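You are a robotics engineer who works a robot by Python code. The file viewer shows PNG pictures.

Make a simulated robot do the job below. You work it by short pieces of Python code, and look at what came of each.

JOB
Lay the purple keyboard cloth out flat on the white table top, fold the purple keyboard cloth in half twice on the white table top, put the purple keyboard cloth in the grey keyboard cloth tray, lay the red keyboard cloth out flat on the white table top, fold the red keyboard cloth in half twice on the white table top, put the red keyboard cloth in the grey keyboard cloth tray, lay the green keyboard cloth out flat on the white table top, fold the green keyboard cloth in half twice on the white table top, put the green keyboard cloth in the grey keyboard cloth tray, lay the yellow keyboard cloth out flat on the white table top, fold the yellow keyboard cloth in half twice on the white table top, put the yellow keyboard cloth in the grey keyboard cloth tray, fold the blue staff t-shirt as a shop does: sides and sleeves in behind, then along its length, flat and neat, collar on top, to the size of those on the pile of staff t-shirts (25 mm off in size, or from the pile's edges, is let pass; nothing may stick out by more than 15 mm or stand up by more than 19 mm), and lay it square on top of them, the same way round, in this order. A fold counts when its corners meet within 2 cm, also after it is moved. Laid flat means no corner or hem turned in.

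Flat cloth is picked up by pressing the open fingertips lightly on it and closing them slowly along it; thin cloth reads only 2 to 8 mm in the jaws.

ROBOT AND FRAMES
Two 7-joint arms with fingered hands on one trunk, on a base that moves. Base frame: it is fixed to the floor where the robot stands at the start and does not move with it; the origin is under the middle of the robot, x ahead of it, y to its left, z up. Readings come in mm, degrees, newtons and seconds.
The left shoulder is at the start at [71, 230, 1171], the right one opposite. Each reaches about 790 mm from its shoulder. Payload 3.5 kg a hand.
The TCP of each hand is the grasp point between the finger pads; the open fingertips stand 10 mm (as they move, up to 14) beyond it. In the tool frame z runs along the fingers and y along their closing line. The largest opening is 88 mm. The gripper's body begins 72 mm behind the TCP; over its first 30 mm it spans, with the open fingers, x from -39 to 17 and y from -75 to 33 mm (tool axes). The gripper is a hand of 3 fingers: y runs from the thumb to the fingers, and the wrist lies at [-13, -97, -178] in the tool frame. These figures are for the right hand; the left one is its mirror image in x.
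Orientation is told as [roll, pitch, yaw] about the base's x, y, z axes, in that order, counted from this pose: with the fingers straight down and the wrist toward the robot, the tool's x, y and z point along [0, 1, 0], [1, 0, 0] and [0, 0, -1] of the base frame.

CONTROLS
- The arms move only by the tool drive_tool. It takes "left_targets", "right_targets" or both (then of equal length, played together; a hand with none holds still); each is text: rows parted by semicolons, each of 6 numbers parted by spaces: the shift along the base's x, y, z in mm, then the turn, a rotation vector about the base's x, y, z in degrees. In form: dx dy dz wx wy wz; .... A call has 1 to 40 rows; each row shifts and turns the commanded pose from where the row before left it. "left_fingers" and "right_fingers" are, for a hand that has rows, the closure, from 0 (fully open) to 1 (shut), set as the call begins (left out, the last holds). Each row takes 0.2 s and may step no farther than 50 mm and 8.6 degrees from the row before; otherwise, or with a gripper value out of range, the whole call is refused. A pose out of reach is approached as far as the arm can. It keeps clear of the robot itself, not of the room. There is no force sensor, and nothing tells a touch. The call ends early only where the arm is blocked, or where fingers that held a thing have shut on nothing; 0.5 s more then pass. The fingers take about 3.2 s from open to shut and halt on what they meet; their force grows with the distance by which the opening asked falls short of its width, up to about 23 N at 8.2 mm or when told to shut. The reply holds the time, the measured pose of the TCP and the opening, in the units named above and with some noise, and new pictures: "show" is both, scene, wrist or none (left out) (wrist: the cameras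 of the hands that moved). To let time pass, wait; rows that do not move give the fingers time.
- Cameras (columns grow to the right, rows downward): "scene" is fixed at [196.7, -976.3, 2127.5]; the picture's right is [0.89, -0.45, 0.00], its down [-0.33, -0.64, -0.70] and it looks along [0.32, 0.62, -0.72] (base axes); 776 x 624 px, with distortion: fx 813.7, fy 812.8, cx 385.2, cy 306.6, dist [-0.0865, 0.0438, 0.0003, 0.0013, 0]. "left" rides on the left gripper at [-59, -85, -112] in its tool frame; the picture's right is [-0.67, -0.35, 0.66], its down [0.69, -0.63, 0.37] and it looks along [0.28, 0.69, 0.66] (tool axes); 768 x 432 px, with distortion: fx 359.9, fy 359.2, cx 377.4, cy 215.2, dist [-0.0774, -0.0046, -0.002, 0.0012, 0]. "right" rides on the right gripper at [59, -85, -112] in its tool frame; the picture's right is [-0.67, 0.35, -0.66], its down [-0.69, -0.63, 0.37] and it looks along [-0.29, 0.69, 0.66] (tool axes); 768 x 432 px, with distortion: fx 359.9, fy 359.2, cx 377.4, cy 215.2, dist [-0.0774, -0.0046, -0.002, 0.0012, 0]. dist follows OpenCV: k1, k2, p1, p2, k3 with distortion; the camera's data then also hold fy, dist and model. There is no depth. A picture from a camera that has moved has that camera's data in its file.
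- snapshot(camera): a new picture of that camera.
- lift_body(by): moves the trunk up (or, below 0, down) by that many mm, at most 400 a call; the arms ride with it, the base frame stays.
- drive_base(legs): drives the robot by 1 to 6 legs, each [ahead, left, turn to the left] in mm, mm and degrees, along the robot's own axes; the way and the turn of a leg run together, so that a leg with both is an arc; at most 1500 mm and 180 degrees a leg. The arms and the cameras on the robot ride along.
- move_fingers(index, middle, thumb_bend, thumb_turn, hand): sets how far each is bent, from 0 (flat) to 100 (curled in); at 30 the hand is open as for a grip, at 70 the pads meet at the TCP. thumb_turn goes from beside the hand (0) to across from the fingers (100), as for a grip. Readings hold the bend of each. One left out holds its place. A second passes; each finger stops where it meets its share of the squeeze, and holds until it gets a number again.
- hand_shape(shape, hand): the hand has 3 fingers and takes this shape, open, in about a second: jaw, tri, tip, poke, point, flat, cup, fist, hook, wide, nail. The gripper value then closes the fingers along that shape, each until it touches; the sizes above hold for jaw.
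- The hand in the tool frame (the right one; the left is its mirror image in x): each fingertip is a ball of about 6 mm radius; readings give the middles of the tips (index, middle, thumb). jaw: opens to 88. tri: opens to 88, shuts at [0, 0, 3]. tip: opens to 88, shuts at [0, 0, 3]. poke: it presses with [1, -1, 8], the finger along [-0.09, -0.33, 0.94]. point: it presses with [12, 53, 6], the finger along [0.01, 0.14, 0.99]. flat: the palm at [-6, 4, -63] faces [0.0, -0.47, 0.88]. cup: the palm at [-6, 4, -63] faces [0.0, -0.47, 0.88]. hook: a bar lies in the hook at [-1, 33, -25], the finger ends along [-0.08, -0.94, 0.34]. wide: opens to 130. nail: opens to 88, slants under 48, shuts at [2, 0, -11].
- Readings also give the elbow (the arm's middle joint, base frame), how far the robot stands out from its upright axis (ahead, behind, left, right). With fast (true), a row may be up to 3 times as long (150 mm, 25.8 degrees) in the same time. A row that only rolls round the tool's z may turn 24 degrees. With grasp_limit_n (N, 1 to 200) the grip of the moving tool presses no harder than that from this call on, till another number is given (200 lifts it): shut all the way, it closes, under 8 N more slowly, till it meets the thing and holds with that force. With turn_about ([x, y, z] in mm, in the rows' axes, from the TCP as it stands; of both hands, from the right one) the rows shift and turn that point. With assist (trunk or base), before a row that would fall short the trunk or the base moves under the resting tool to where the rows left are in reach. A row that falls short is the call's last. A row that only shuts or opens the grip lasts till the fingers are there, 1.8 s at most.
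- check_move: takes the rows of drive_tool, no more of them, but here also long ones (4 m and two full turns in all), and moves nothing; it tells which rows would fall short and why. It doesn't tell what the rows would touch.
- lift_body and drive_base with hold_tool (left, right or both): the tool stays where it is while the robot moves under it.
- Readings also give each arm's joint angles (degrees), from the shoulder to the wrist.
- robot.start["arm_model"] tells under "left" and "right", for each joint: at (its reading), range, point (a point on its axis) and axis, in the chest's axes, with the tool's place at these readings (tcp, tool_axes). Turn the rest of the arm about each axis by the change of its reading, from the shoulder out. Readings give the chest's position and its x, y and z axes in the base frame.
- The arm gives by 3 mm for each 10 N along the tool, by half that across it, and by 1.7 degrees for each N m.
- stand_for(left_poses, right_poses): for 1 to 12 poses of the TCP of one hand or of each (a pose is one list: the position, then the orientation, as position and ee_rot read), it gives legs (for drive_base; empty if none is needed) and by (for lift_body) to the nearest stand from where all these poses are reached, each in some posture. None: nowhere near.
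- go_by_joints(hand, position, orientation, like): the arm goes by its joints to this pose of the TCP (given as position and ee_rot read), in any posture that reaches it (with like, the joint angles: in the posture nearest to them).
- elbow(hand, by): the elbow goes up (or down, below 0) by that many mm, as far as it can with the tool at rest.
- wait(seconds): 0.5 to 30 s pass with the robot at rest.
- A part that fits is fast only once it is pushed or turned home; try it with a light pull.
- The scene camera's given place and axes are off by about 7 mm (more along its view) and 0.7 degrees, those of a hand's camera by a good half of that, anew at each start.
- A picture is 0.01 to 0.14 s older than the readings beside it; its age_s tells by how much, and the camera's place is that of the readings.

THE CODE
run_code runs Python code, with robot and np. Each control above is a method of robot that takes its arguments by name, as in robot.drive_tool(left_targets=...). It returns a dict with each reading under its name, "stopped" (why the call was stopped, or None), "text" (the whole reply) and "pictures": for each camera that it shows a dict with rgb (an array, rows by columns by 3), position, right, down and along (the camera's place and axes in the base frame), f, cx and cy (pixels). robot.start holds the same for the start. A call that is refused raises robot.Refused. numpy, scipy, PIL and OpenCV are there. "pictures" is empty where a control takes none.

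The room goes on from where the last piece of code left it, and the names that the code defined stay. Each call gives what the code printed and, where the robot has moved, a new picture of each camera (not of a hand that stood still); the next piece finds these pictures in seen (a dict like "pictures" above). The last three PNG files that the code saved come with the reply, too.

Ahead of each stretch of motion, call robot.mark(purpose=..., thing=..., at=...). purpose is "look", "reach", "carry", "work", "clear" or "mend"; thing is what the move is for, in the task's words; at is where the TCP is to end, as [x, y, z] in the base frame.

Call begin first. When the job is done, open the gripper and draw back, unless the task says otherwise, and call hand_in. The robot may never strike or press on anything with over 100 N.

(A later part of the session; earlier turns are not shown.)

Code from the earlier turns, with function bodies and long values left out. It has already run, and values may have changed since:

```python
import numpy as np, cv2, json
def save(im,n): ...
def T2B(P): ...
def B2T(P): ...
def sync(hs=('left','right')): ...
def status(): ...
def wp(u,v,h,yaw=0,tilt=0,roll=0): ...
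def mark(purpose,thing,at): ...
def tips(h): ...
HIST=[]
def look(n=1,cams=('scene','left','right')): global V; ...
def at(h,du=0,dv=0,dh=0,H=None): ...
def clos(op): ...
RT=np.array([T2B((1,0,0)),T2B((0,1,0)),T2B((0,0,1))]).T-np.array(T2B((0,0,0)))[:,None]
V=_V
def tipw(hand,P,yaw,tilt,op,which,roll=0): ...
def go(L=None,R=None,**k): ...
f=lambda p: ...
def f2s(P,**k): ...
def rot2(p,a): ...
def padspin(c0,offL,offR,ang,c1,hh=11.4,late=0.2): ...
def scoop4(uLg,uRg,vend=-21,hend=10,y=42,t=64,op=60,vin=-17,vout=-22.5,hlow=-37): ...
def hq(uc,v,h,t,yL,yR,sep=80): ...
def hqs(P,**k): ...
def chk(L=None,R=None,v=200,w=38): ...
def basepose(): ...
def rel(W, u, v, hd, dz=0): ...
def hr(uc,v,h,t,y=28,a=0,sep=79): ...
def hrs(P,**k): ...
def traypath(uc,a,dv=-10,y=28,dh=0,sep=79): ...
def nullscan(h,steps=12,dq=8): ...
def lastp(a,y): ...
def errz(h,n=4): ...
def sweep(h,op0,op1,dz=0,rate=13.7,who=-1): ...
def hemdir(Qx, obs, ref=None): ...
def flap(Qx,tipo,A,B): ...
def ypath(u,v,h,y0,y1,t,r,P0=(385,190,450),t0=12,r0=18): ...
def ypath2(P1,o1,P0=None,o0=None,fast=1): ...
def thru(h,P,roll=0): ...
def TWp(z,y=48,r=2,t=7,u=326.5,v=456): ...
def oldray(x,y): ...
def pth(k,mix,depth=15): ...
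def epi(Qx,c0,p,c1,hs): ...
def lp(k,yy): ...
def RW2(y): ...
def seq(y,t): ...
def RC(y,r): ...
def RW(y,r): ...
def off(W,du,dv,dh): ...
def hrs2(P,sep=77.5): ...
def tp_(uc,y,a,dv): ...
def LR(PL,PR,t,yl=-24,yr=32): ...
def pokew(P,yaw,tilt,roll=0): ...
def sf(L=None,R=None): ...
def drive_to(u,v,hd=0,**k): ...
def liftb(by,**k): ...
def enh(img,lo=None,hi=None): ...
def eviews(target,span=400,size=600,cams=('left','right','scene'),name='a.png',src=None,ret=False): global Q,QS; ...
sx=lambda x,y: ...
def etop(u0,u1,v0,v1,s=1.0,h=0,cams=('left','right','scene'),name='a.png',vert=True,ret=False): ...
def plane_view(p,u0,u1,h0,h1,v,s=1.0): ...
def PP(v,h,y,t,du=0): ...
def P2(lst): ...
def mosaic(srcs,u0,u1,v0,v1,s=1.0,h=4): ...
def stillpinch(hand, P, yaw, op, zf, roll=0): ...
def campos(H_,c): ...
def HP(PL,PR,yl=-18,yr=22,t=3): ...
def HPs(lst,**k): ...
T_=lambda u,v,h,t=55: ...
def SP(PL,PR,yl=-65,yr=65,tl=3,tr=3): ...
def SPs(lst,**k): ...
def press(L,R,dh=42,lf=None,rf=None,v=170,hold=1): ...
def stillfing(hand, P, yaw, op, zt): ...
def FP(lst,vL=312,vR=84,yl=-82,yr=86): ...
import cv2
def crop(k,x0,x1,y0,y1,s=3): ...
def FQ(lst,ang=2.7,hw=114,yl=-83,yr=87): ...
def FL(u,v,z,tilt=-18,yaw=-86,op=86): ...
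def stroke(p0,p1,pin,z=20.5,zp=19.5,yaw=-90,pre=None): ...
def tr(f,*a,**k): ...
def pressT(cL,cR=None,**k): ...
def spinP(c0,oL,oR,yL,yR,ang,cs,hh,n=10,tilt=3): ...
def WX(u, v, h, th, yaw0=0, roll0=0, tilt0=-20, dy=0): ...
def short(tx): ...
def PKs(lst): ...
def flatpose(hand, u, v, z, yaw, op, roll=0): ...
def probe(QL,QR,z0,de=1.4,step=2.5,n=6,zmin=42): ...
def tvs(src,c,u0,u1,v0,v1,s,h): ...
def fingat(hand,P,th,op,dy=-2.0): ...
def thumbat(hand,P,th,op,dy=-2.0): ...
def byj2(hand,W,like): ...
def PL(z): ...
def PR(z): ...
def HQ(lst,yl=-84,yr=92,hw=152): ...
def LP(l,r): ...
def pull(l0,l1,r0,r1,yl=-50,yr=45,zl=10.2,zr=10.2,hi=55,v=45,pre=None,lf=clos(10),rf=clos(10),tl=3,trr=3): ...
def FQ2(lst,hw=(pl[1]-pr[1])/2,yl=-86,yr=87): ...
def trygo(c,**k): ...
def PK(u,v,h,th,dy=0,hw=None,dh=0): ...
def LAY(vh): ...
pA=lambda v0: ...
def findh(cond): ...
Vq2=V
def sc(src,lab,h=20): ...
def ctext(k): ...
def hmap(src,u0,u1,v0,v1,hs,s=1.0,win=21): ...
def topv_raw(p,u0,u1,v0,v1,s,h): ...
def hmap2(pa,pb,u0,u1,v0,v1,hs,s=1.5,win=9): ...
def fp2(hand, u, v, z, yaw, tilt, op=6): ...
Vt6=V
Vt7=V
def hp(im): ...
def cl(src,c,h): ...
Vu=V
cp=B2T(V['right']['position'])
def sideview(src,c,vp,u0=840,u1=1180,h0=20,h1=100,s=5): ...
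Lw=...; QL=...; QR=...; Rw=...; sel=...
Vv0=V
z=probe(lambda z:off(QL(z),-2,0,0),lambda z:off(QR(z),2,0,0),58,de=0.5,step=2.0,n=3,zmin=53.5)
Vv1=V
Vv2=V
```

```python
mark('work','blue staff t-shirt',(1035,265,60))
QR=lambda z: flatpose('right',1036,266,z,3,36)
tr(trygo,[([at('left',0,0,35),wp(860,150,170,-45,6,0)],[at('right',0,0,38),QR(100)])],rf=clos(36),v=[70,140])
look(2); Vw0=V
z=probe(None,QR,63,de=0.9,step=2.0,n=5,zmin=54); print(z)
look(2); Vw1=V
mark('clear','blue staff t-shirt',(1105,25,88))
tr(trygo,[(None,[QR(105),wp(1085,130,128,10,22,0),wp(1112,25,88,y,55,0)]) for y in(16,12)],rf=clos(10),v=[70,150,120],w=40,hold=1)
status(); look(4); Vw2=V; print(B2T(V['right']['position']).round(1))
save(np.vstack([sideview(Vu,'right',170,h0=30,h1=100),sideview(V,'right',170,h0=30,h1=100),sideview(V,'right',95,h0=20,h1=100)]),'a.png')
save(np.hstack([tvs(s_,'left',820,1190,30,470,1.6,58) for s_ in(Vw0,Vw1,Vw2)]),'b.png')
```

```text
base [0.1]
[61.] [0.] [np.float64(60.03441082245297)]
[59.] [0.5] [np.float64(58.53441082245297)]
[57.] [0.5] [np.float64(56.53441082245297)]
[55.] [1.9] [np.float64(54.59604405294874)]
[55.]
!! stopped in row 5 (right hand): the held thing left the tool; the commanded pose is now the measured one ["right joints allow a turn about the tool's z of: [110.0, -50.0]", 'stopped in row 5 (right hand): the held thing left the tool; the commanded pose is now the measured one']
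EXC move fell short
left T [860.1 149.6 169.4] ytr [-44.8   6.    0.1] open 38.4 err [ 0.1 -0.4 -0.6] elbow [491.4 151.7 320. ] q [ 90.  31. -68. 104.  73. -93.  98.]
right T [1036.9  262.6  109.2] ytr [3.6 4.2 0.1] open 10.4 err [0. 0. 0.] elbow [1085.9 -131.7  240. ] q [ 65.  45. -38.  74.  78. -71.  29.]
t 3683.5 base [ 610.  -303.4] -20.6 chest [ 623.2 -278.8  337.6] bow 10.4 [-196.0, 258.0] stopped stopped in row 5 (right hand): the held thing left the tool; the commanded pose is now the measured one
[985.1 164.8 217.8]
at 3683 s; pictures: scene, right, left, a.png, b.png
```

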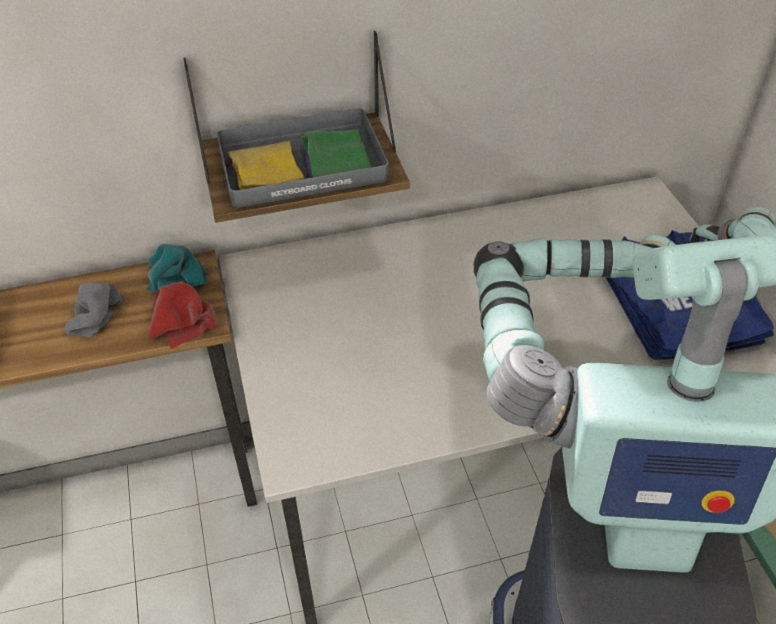

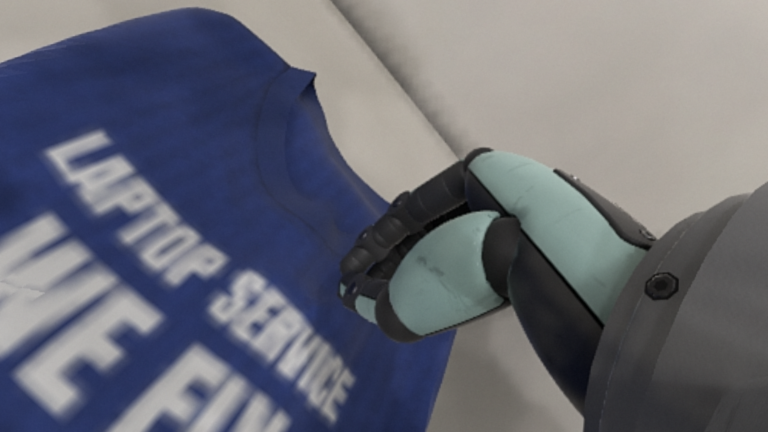

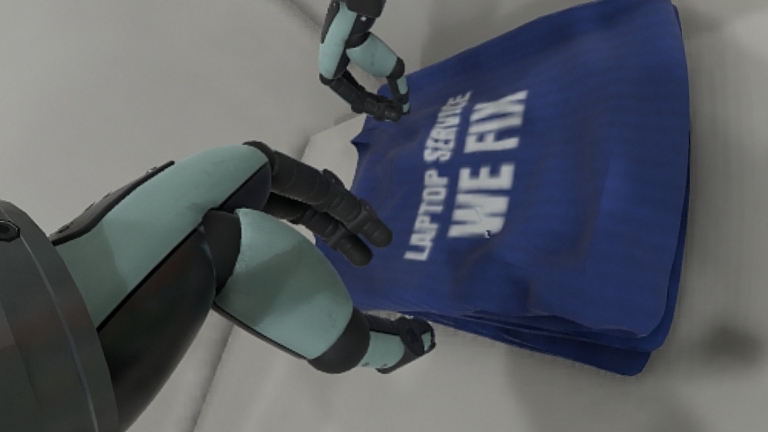

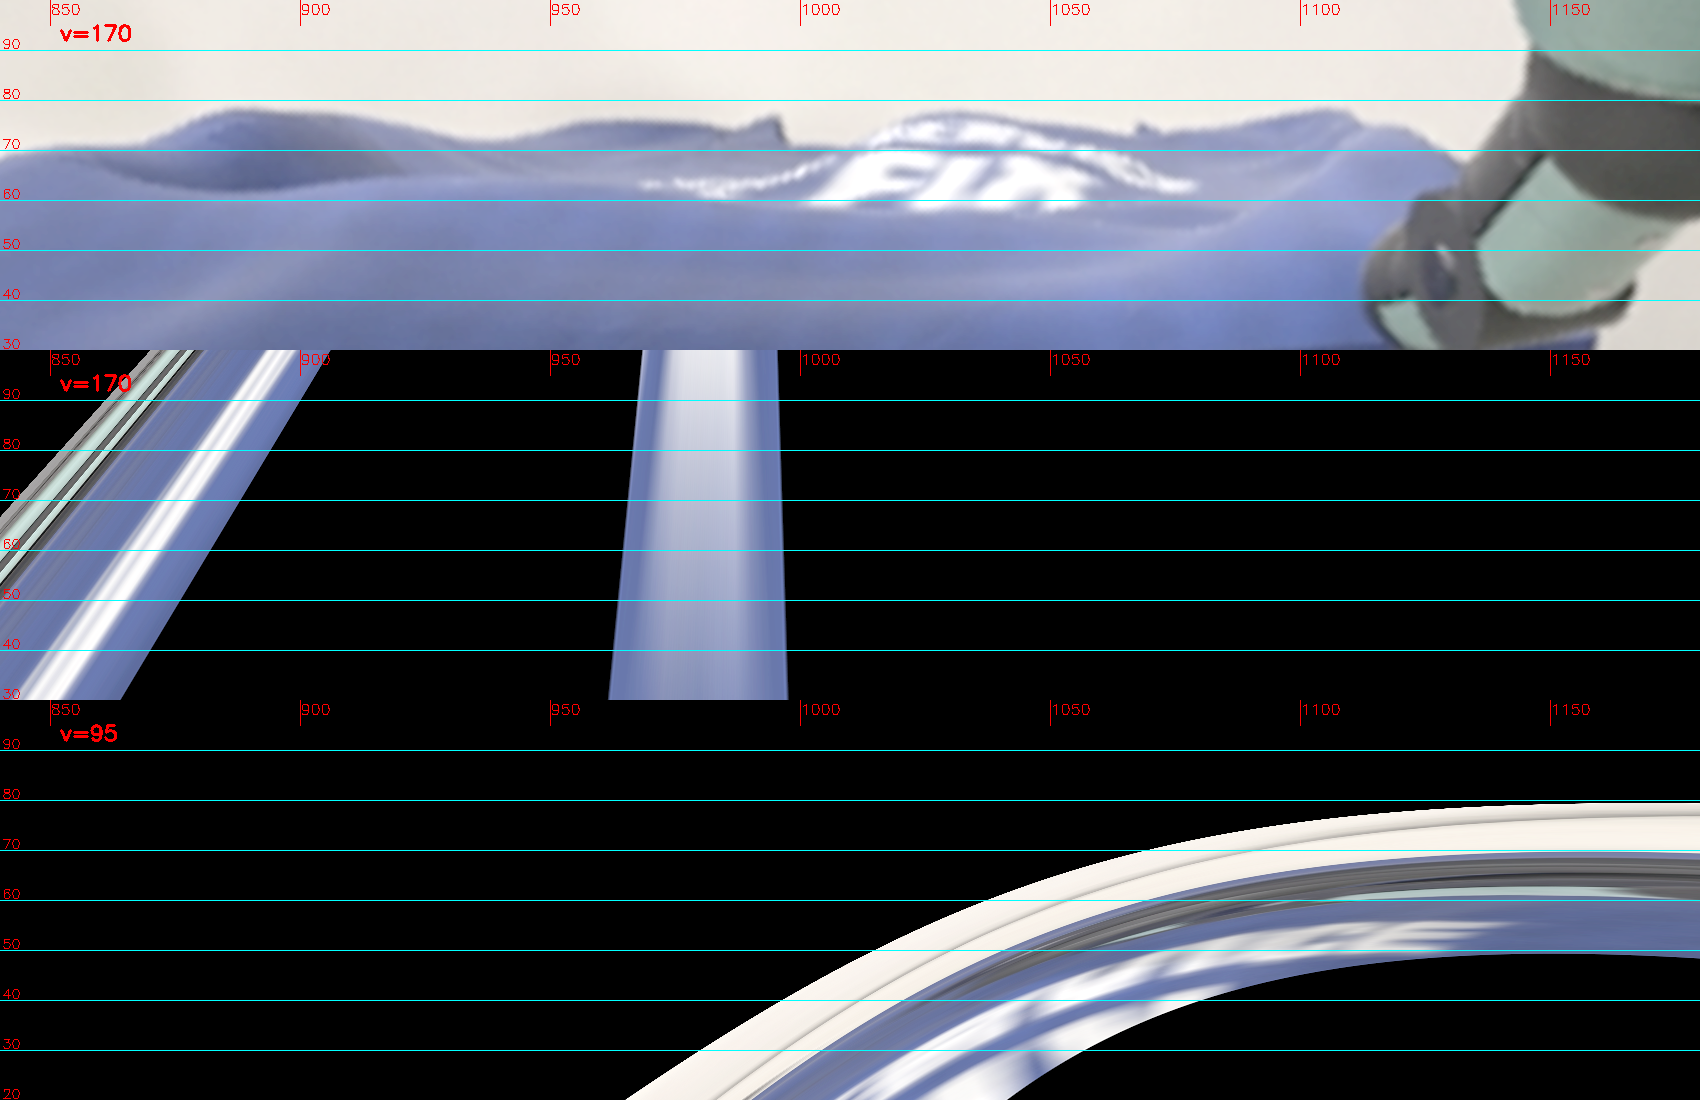

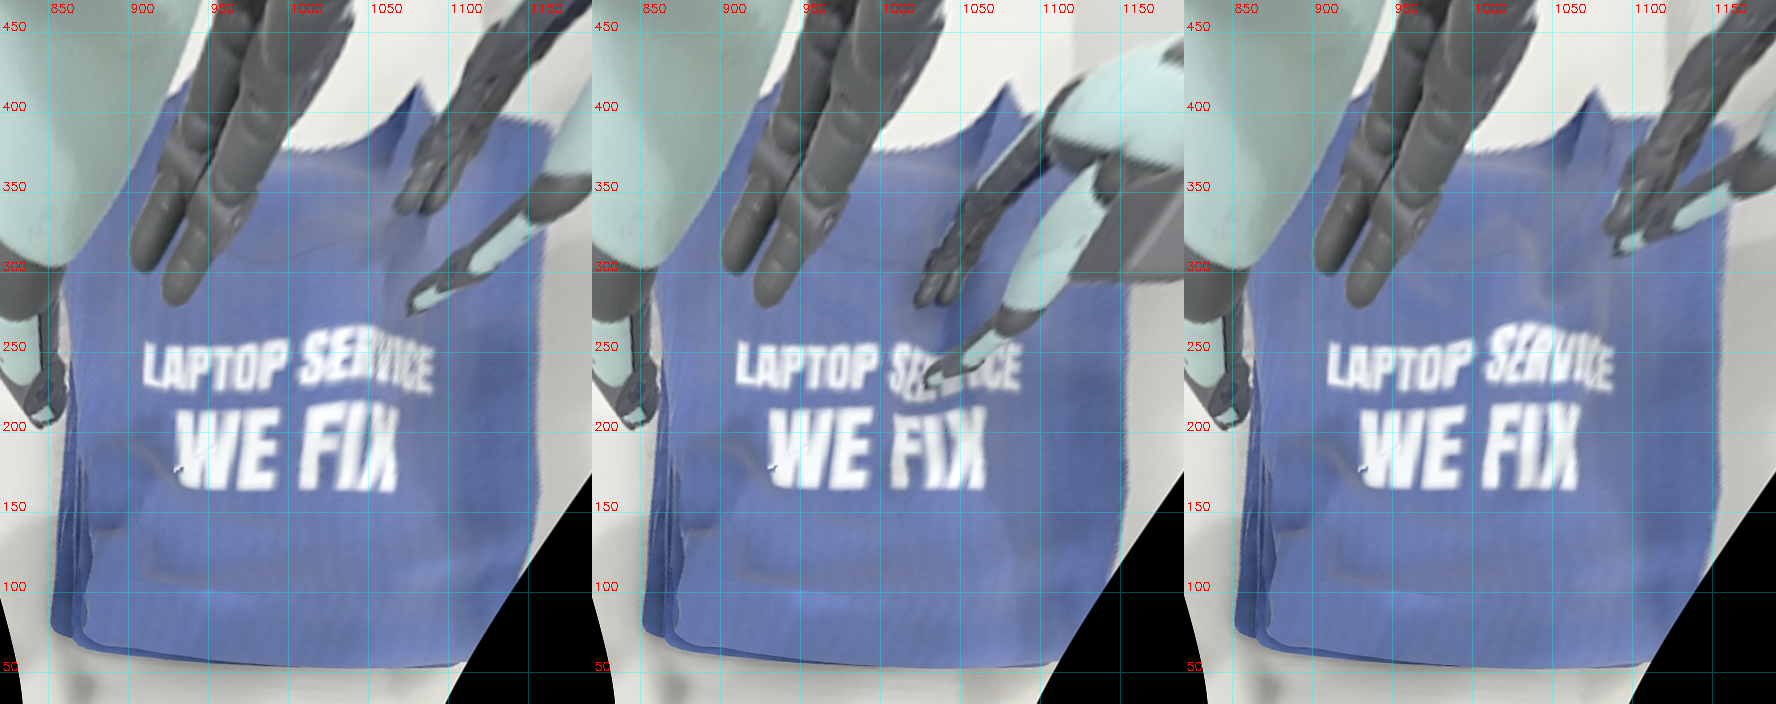

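```python
sync()
tr(trygo,[(None,[wp(1085,130,132,10,22,0),wp(1112,25,88,y,55,0)]) for y in(16,12)],v=[150,120],w=40,hold=1)
status(); look(4); Vw3=V; print(B2T(V['right']['position']).round(1))
save(np.vstack([sideview(Vu,'right',170,h0=30,h1=100),sideview(V,'right',170,h0=30,h1=100),sideview(V,'right',95,h0=20,h1=100),sideview(V,'right',280,h0=30,h1=100)]),'a.png')
Hm,Cm=hmap2(Vw2['left'],Vw2['right'],880,1120,140,330,np.arange(48,86,0.5))
print(list(range(910,1100,15)))
for v in range(310,155,-15): print(v,' '.join(('%4.0f'%Hm[int((330-v)*1.5),int((u-880)*1.5)] if Cm[int((330-v)*1.5),int((u-880)*1.5)]>0.7 else '   .') for u in range(910,1100,15)))
a=np.hstack([cl(Vt7,'left',62),cl(V,'left',62)]); save(np.dstack([a]*3),'b.png')
```

```text
left T [860.  149.8 169.2] ytr [-44.8   6.    0.1] open 38.4 err [-0.   0.2 -0.2] elbow [491.4 151.7 320. ] q [ 90.  31. -68. 104.  73. -92.  97.]
right T [1111.9   24.4   87.7] ytr [15.8 55.  -0. ] open 9.3 err [-0.1 -0.6 -0.3] elbow [1028.3 -413.5   95. ] q [ -1.  37.  17. 101. 136. -51. -67.]
t 3686.4 base [ 610.  -303.4] -20.6 chest [ 623.  -280.   337.7] bow 10.3 [-196.0, 258.0] stopped None
[1094.9 -129.5   84.6]
[910, 925, 940, 955, 970, 985, 1000, 1015, 1030, 1045, 1060, 1075, 1090]
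310    .    .    .    .    .    .   64   65    .    .    .    .    .
295    .    .    .    .    .   48   48   61    .    .    .    .    .
280   54   54   52   53   54   59   68   67   66    .    .    .    .
265   55   55   54   54   56    .   70   70   68   66   62   59    .
250   56   55   56   56   58    .   69   70   70   68    .    .    .
235   56   55   55   56   57    .    .    .    .    .    .    .    .
220   54   54   54   56   56   56   62    .    .    .    .    .    .
205   55   55   56   57   58    .   62    .    .    .    .    .    .
190    .    .    .    .   58    .    .    .    .    .    .    .    .
175    .    .    .    .    .   54    .    .    .    .    .    .    .
160    .    .    .    .    .    .    .    .    .    .    .    .    .
at 3686 s; pictures: scene, right, a.png, b.png
```

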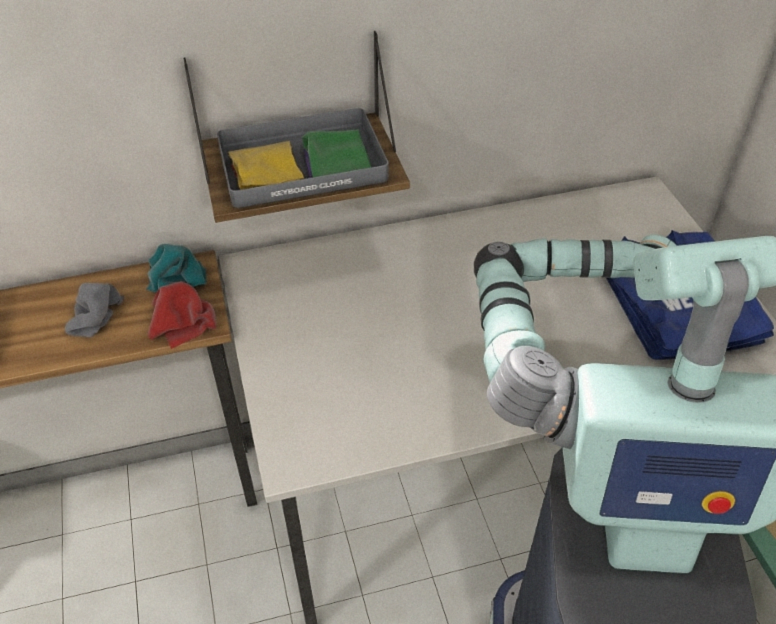

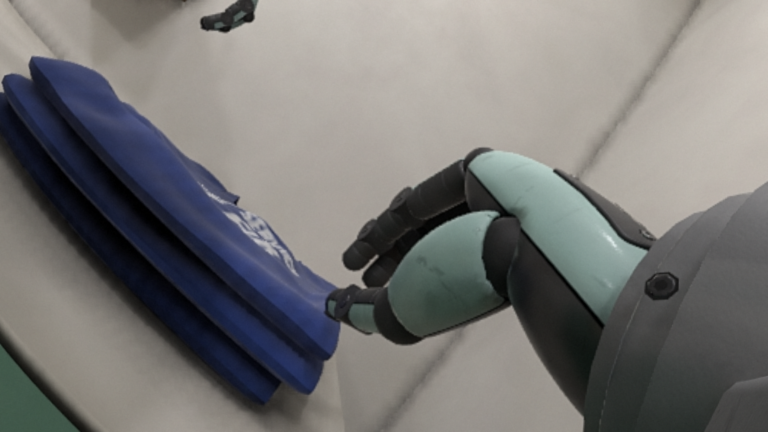

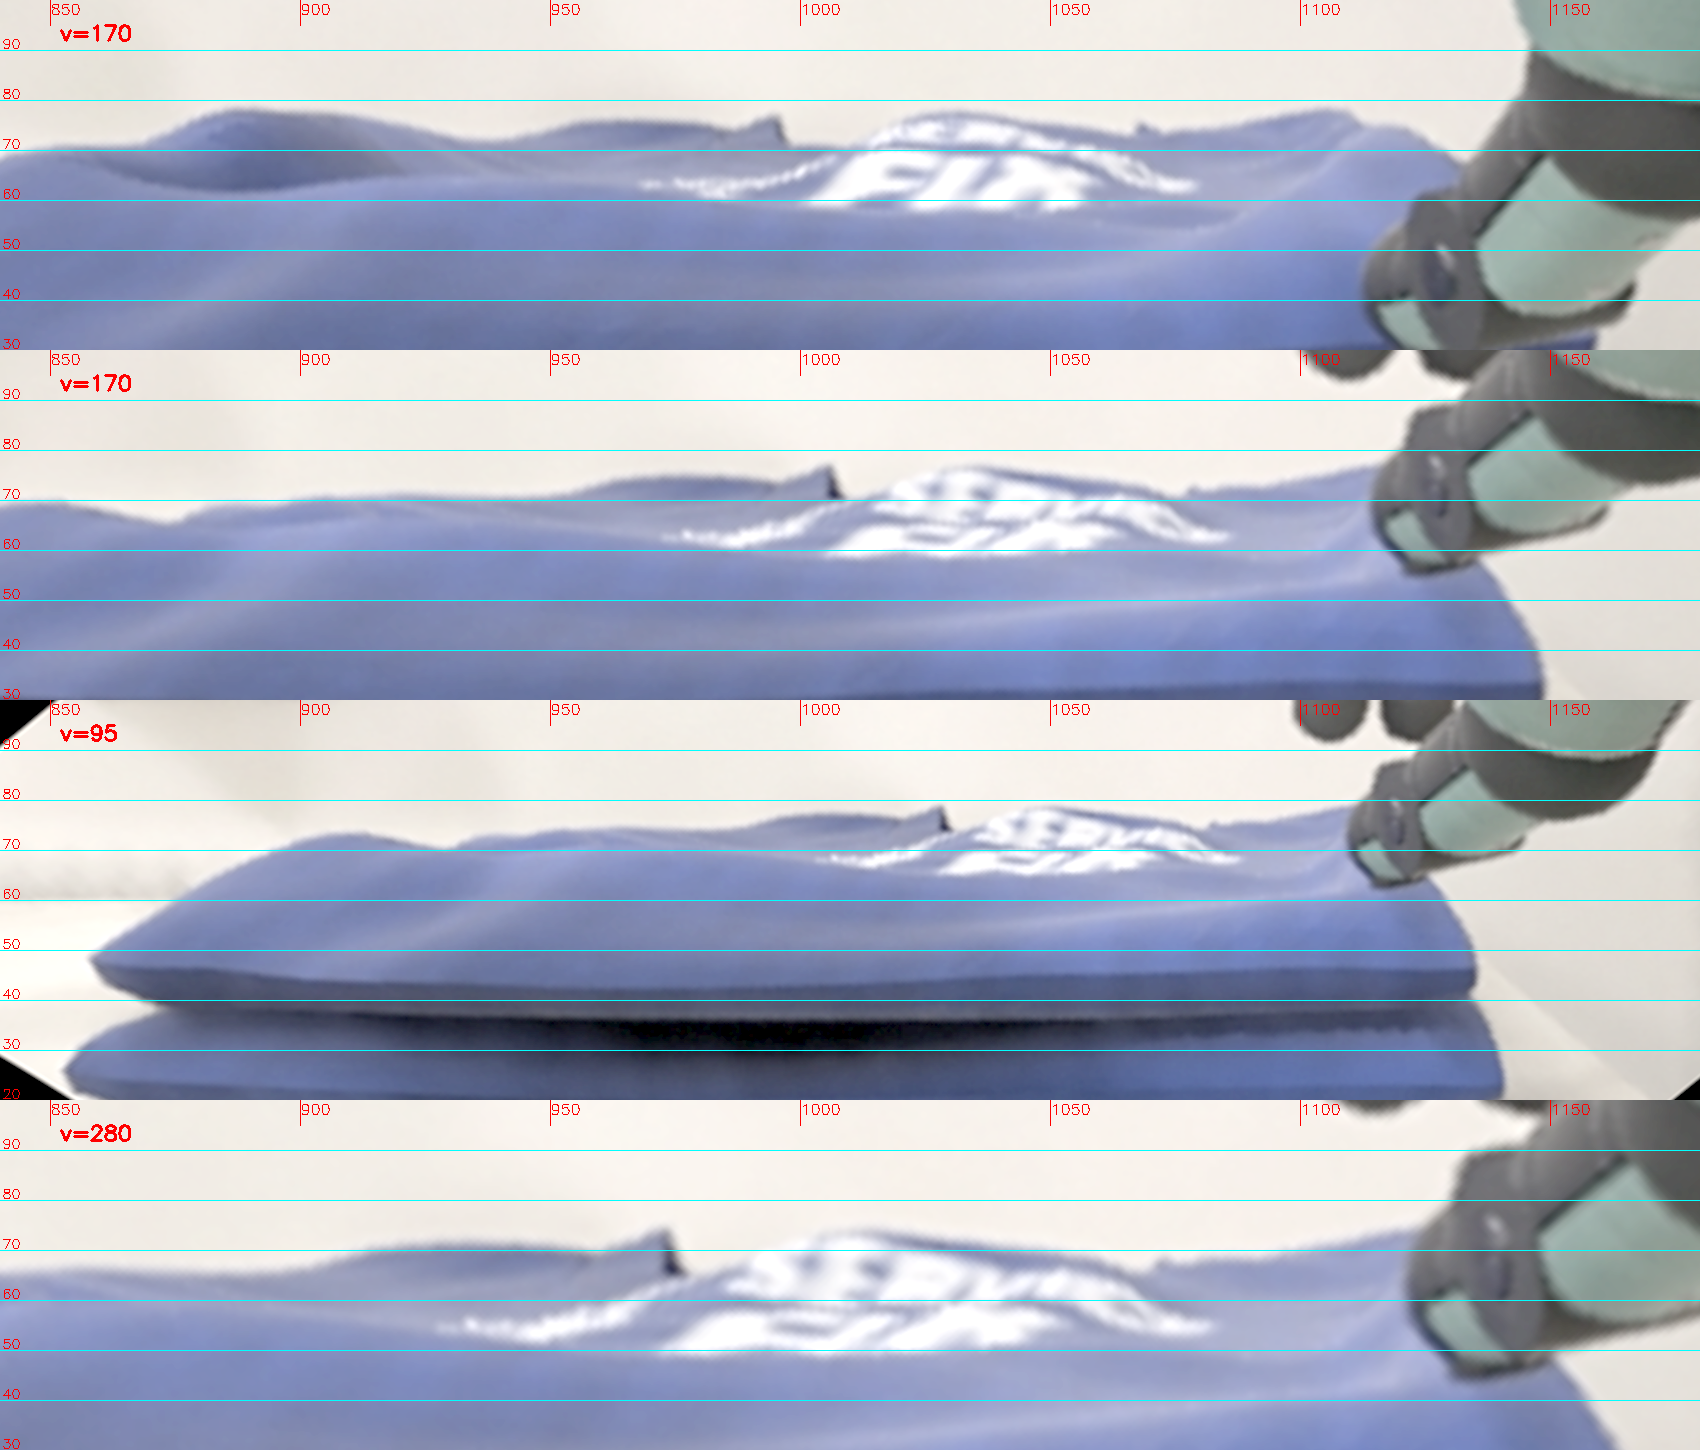

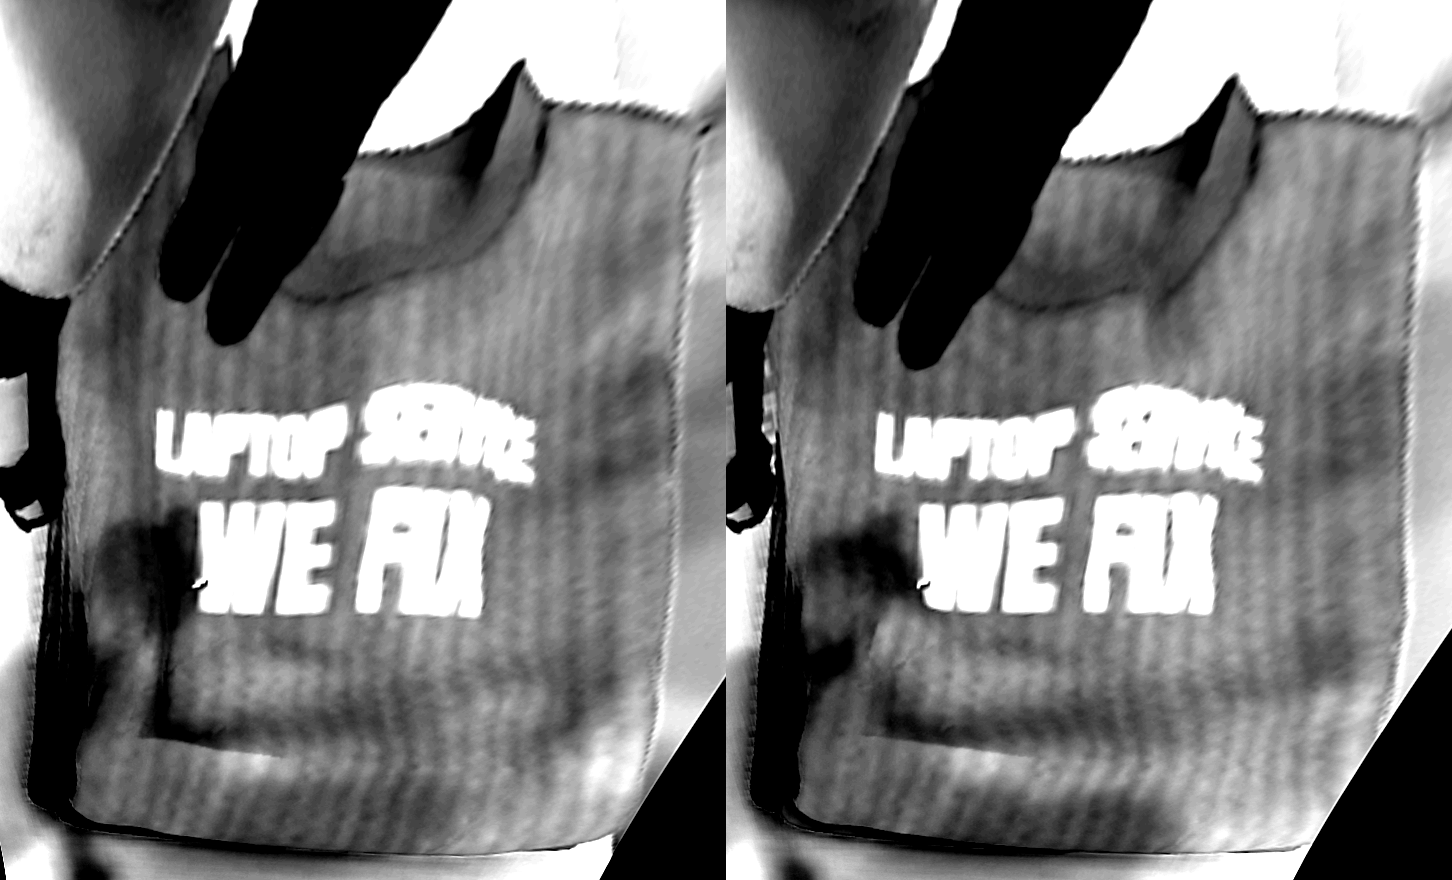

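```python
mark('reach','blue staff t-shirt',(835,335,55))
tr(trygo,[([wp(826,200,168,-25,7,0),wp(795,255,160,-6,8,0)],[wp(1150,90,140,10,30,0),wp(u,v,160,y,10,0)]) for u,v,y in((1197,225,2),(1195,200,2))],lf=clos(6),v=140,w=40,hold=1)
status(); look(4); Vx=V
for c in('left','right'): print(B2T(V[c]['position']).round(0))
save(np.hstack([tvs(Vq2,'left',835,955,130,440,3,50),tvs(V,'left',835,955,130,440,3,50),tvs(Vq2,'right',1060,1180,130,440,3,50),tvs(V,'right',1060,1180,130,440,3,50)]),'a.png')
save(np.hstack([eviews((885,340,50),span=200,size=800,cams=('left',),ret=True),eviews((1125,330,50),span=220,size=800,cams=('right',),ret=True)]),'b.png')
```

```text
left T [795.4 254.8 160.4] ytr [-6.3  7.9  0. ] open 5.5 err [ 0.4 -0.2  0.4] elbow [480.6 154.5 330. ] q [  92.   34.  -72.   95.   79. -113.  130.]
right T [1196.7  224.9  160.1] ytr [ 1.8 10.   0.2] open 9.3 err [-0.3 -0.1  0.1] elbow [1130.2 -177.6  287. ] q [ 66.  60. -37.  61. 100. -62.   1.]
t 3688.9 base [ 610.  -303.4] -20.6 chest [ 623.4 -278.8  337.4] bow 10.4 [-196.0, 258.0] stopped None
[844. 145. 263.]
[1142.  118.  259.]
at 3689 s; pictures: scene, right, left, a.png, b.png
```

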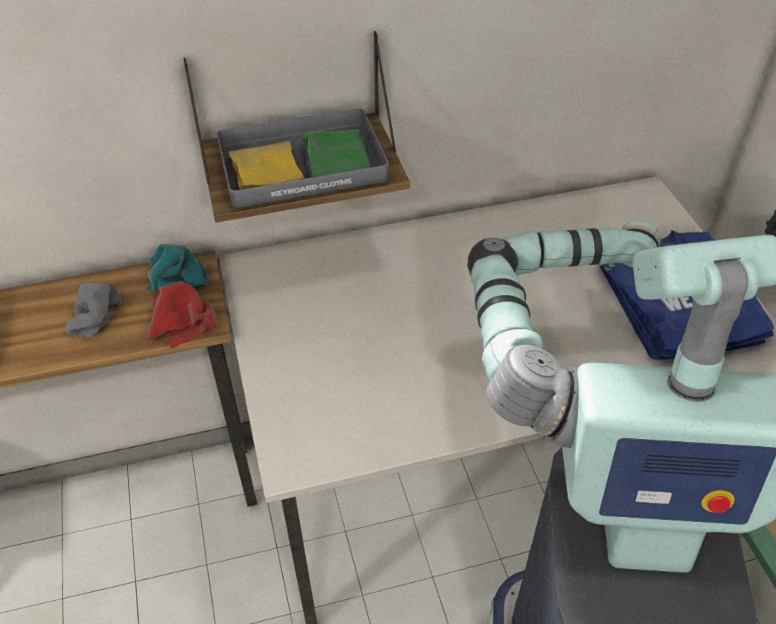

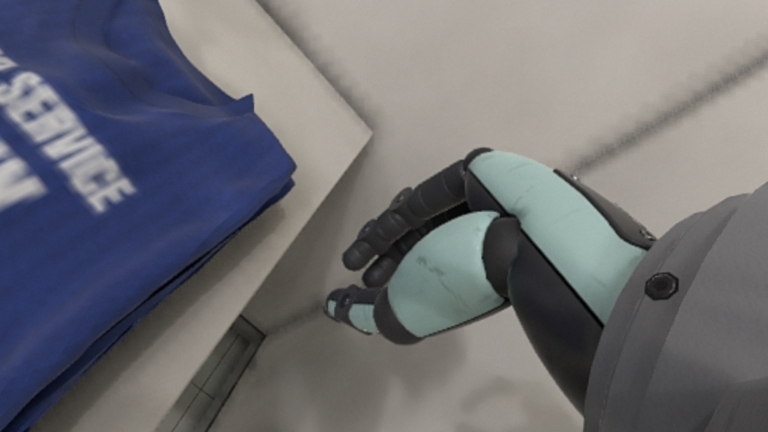

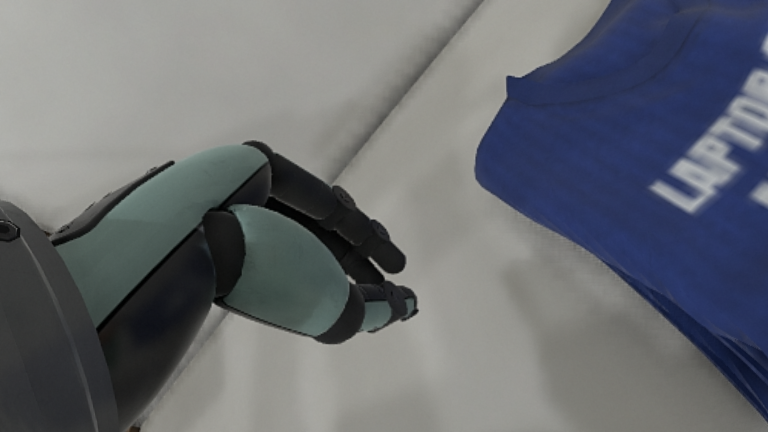

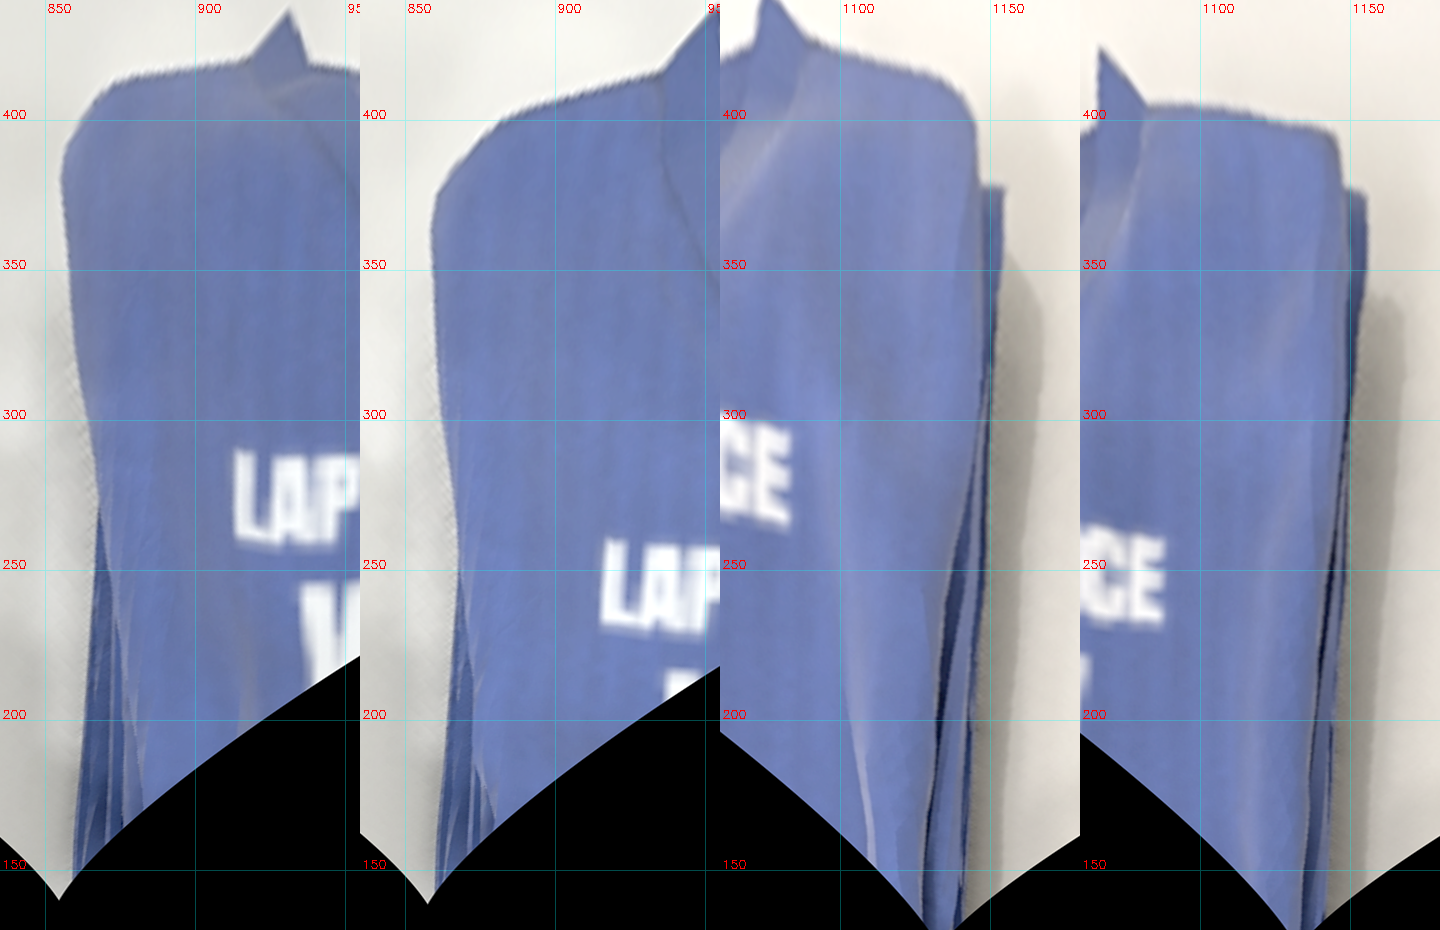

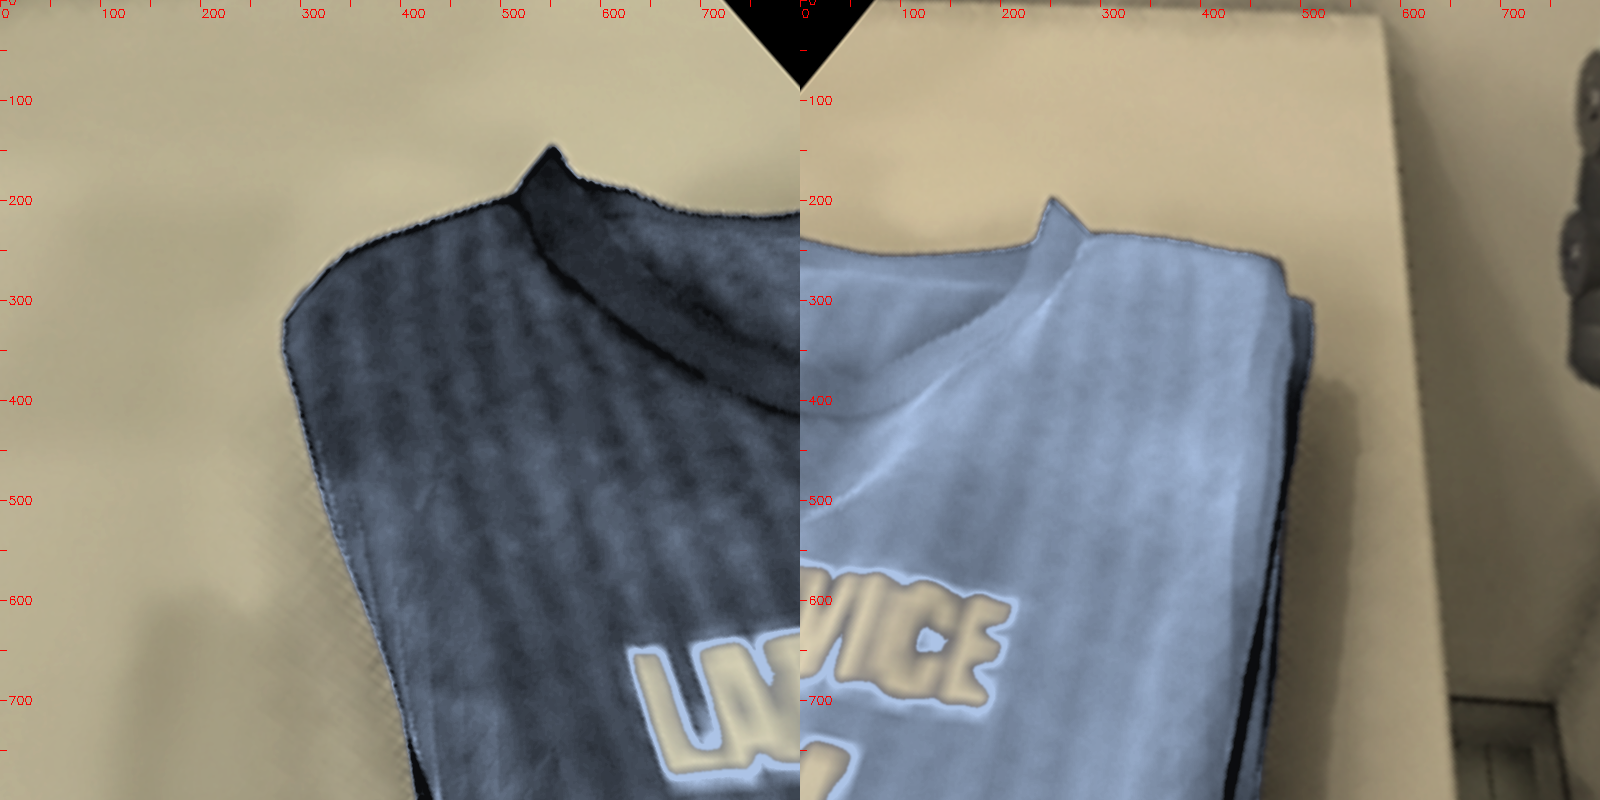

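```python
mark('work','blue staff t-shirt',(860,346,52))
sel=None
for yw,tl in((-55,20),(-45,20),(-45,25)):
    QP=lambda u,z,yw=yw,tl=tl: tipw('left',(u,352,z),yw,tl,6,'fingers')
    ok,n,tx=chk([QP(832,95),QP(834,50),QP(864,50)],None,150); print(yw,tl,ok,'' if ok else short(tx))
    if ok: sel=1; break
assert sel
go(L=[QP(830,95),QP(836,51)],v=[130,60],w=40,hold=1); print(tips('left').round(1))
look(2); Vy0=V
tr(go,L=QP(860,51),v=14,hold=1); print(tips('left').round(1),errz('left'))
look(3); Vy1=V; status()
save(np.hstack([eviews((865,350,50),span=170,size=750,cams=('left',),src=s_,ret=True) for s_ in(Vy0,Vy1)]),'a.png')
save(np.hstack([tvs(s_,'scene',810,1190,20,470,1.6,50) for s_ in(Vx,Vy0,Vy1)]),'b.png')
```

```text
-55 20 True 
[[839.8 346.5  51.1]
 [832.2 358.1  51.1]
 [822.6 341.   45.4]]
[[863.4 348.   50.7]
 [855.7 359.6  50.7]
 [846.2 342.5  45. ]] [-0.2  1.8 -0.1]
left T [852.9 346.5  50.8] ytr [-54.9  20.    0. ] open 5.5 err [-0.2  1.8 -0.1] elbow [469.3 145.  264. ] q [ 80.  31. -77.  64.  53. -27.  47.]
right T [1196.4  225.2  159.8] ytr [ 1.9 10.   0.1] open 9.3 err [-0.6  0.2 -0.2] elbow [1130.2 -177.6  287. ] q [ 66.  60. -37.  61. 100. -62.   1.]
t 3693.6 base [ 610.  -303.4] -20.6 chest [ 623.2 -278.4  337.8] bow 10.4 [-196.0, 258.0] stopped None
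at 3694 s; pictures: scene, left, a.png, b.png
```

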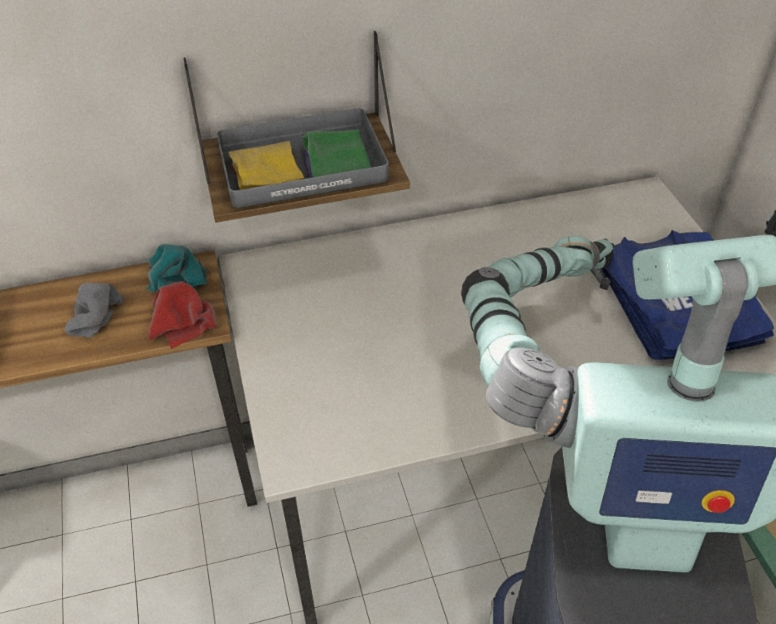

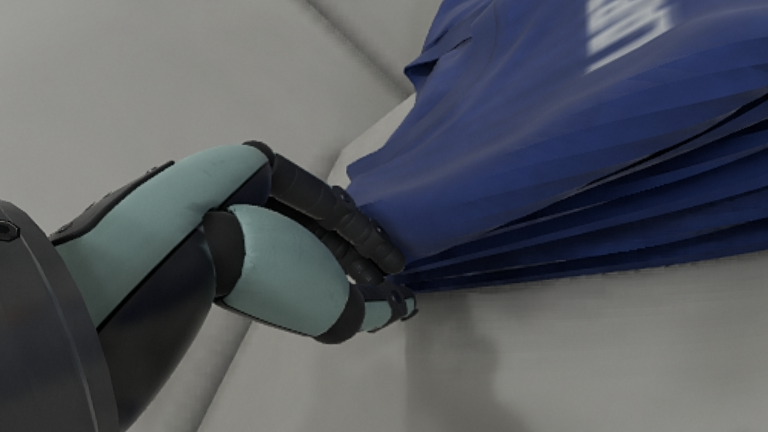

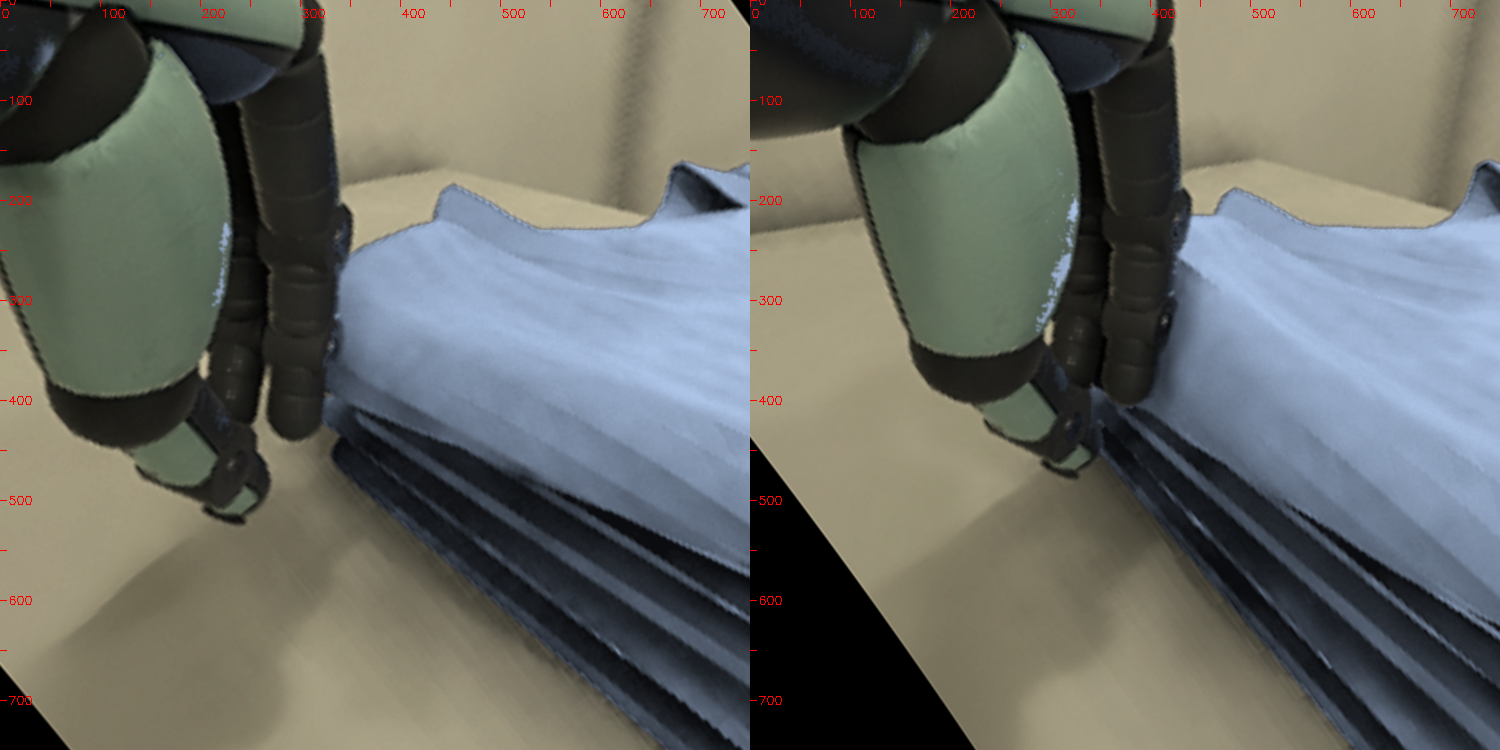

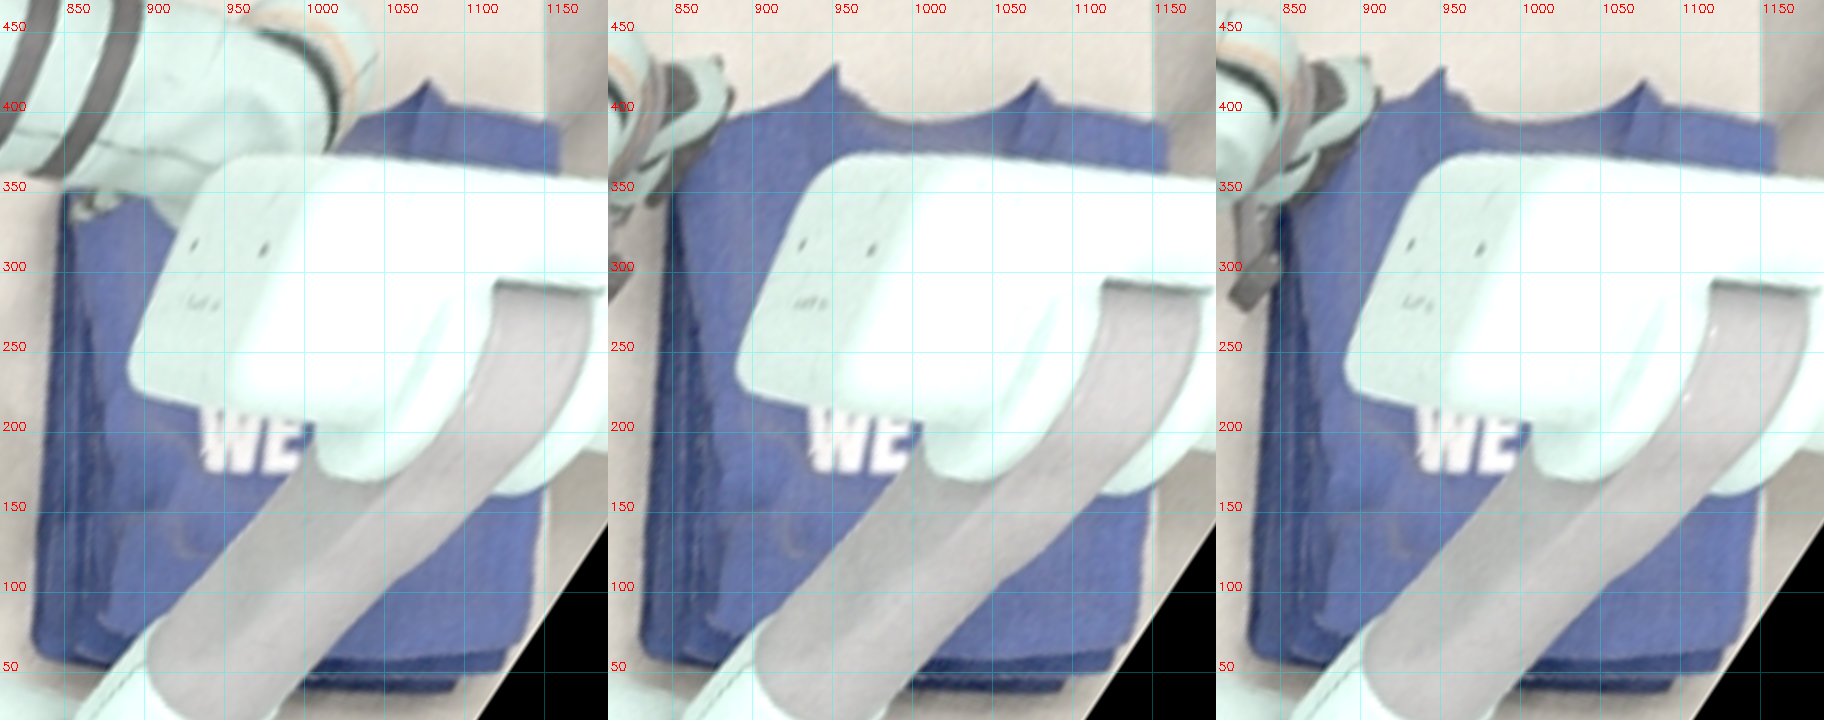

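```python
mark('clear','blue staff t-shirt',(795,255,160))
tr(go,L=QP(836,51),v=35,hold=1)
look(3); Vy2=V
tr(trygo,[([QP(822,100),wp(795,255,160,-6,8,0)],None)],v=[80,130],w=40,hold=1)
look(4); Vy3=V; status()
save(np.hstack([eviews((865,350,50),span=190,size=620,cams=('left',),src=s_,ret=True) for s_ in(Vy0,Vy1,Vy2)]),'a.png')
save(np.hstack([tvs(s_,'left',835,975,200,440,3.5,50) for s_ in(Vx,Vy3)]),'b.png')
save(np.hstack([tvs(s_,'scene',810,1010,220,470,3,50) for s_ in(Vy0,Vy1,Vy2)]),'c.png')
print(B2T(Vy2['left']['position']).round(0))
```

```text
left T [794.3 255.6 160.2] ytr [-6.   7.8 -0.2] open 5.5 err [-0.7  0.6  0.2] elbow [479.6 154.3 327. ] q [  91.   34.  -71.   95.   78. -113.  130.]
right T [1196.2  225.4  159.8] ytr [ 1.9 10.   0.1] open 9.3 err [-0.8  0.4 -0.2] elbow [1129.2 -177.8  287. ] q [ 66.  59. -37.  61. 100. -62.   1.]
t 3697.7 base [ 610.  -303.4] -20.6 chest [ 623.2 -278.8  338.4] bow 10.3 [-196.0, 258.0] stopped None
[764. 225. 130.]
at 3698 s; pictures: scene, left, a.png, b.png, c.png
```

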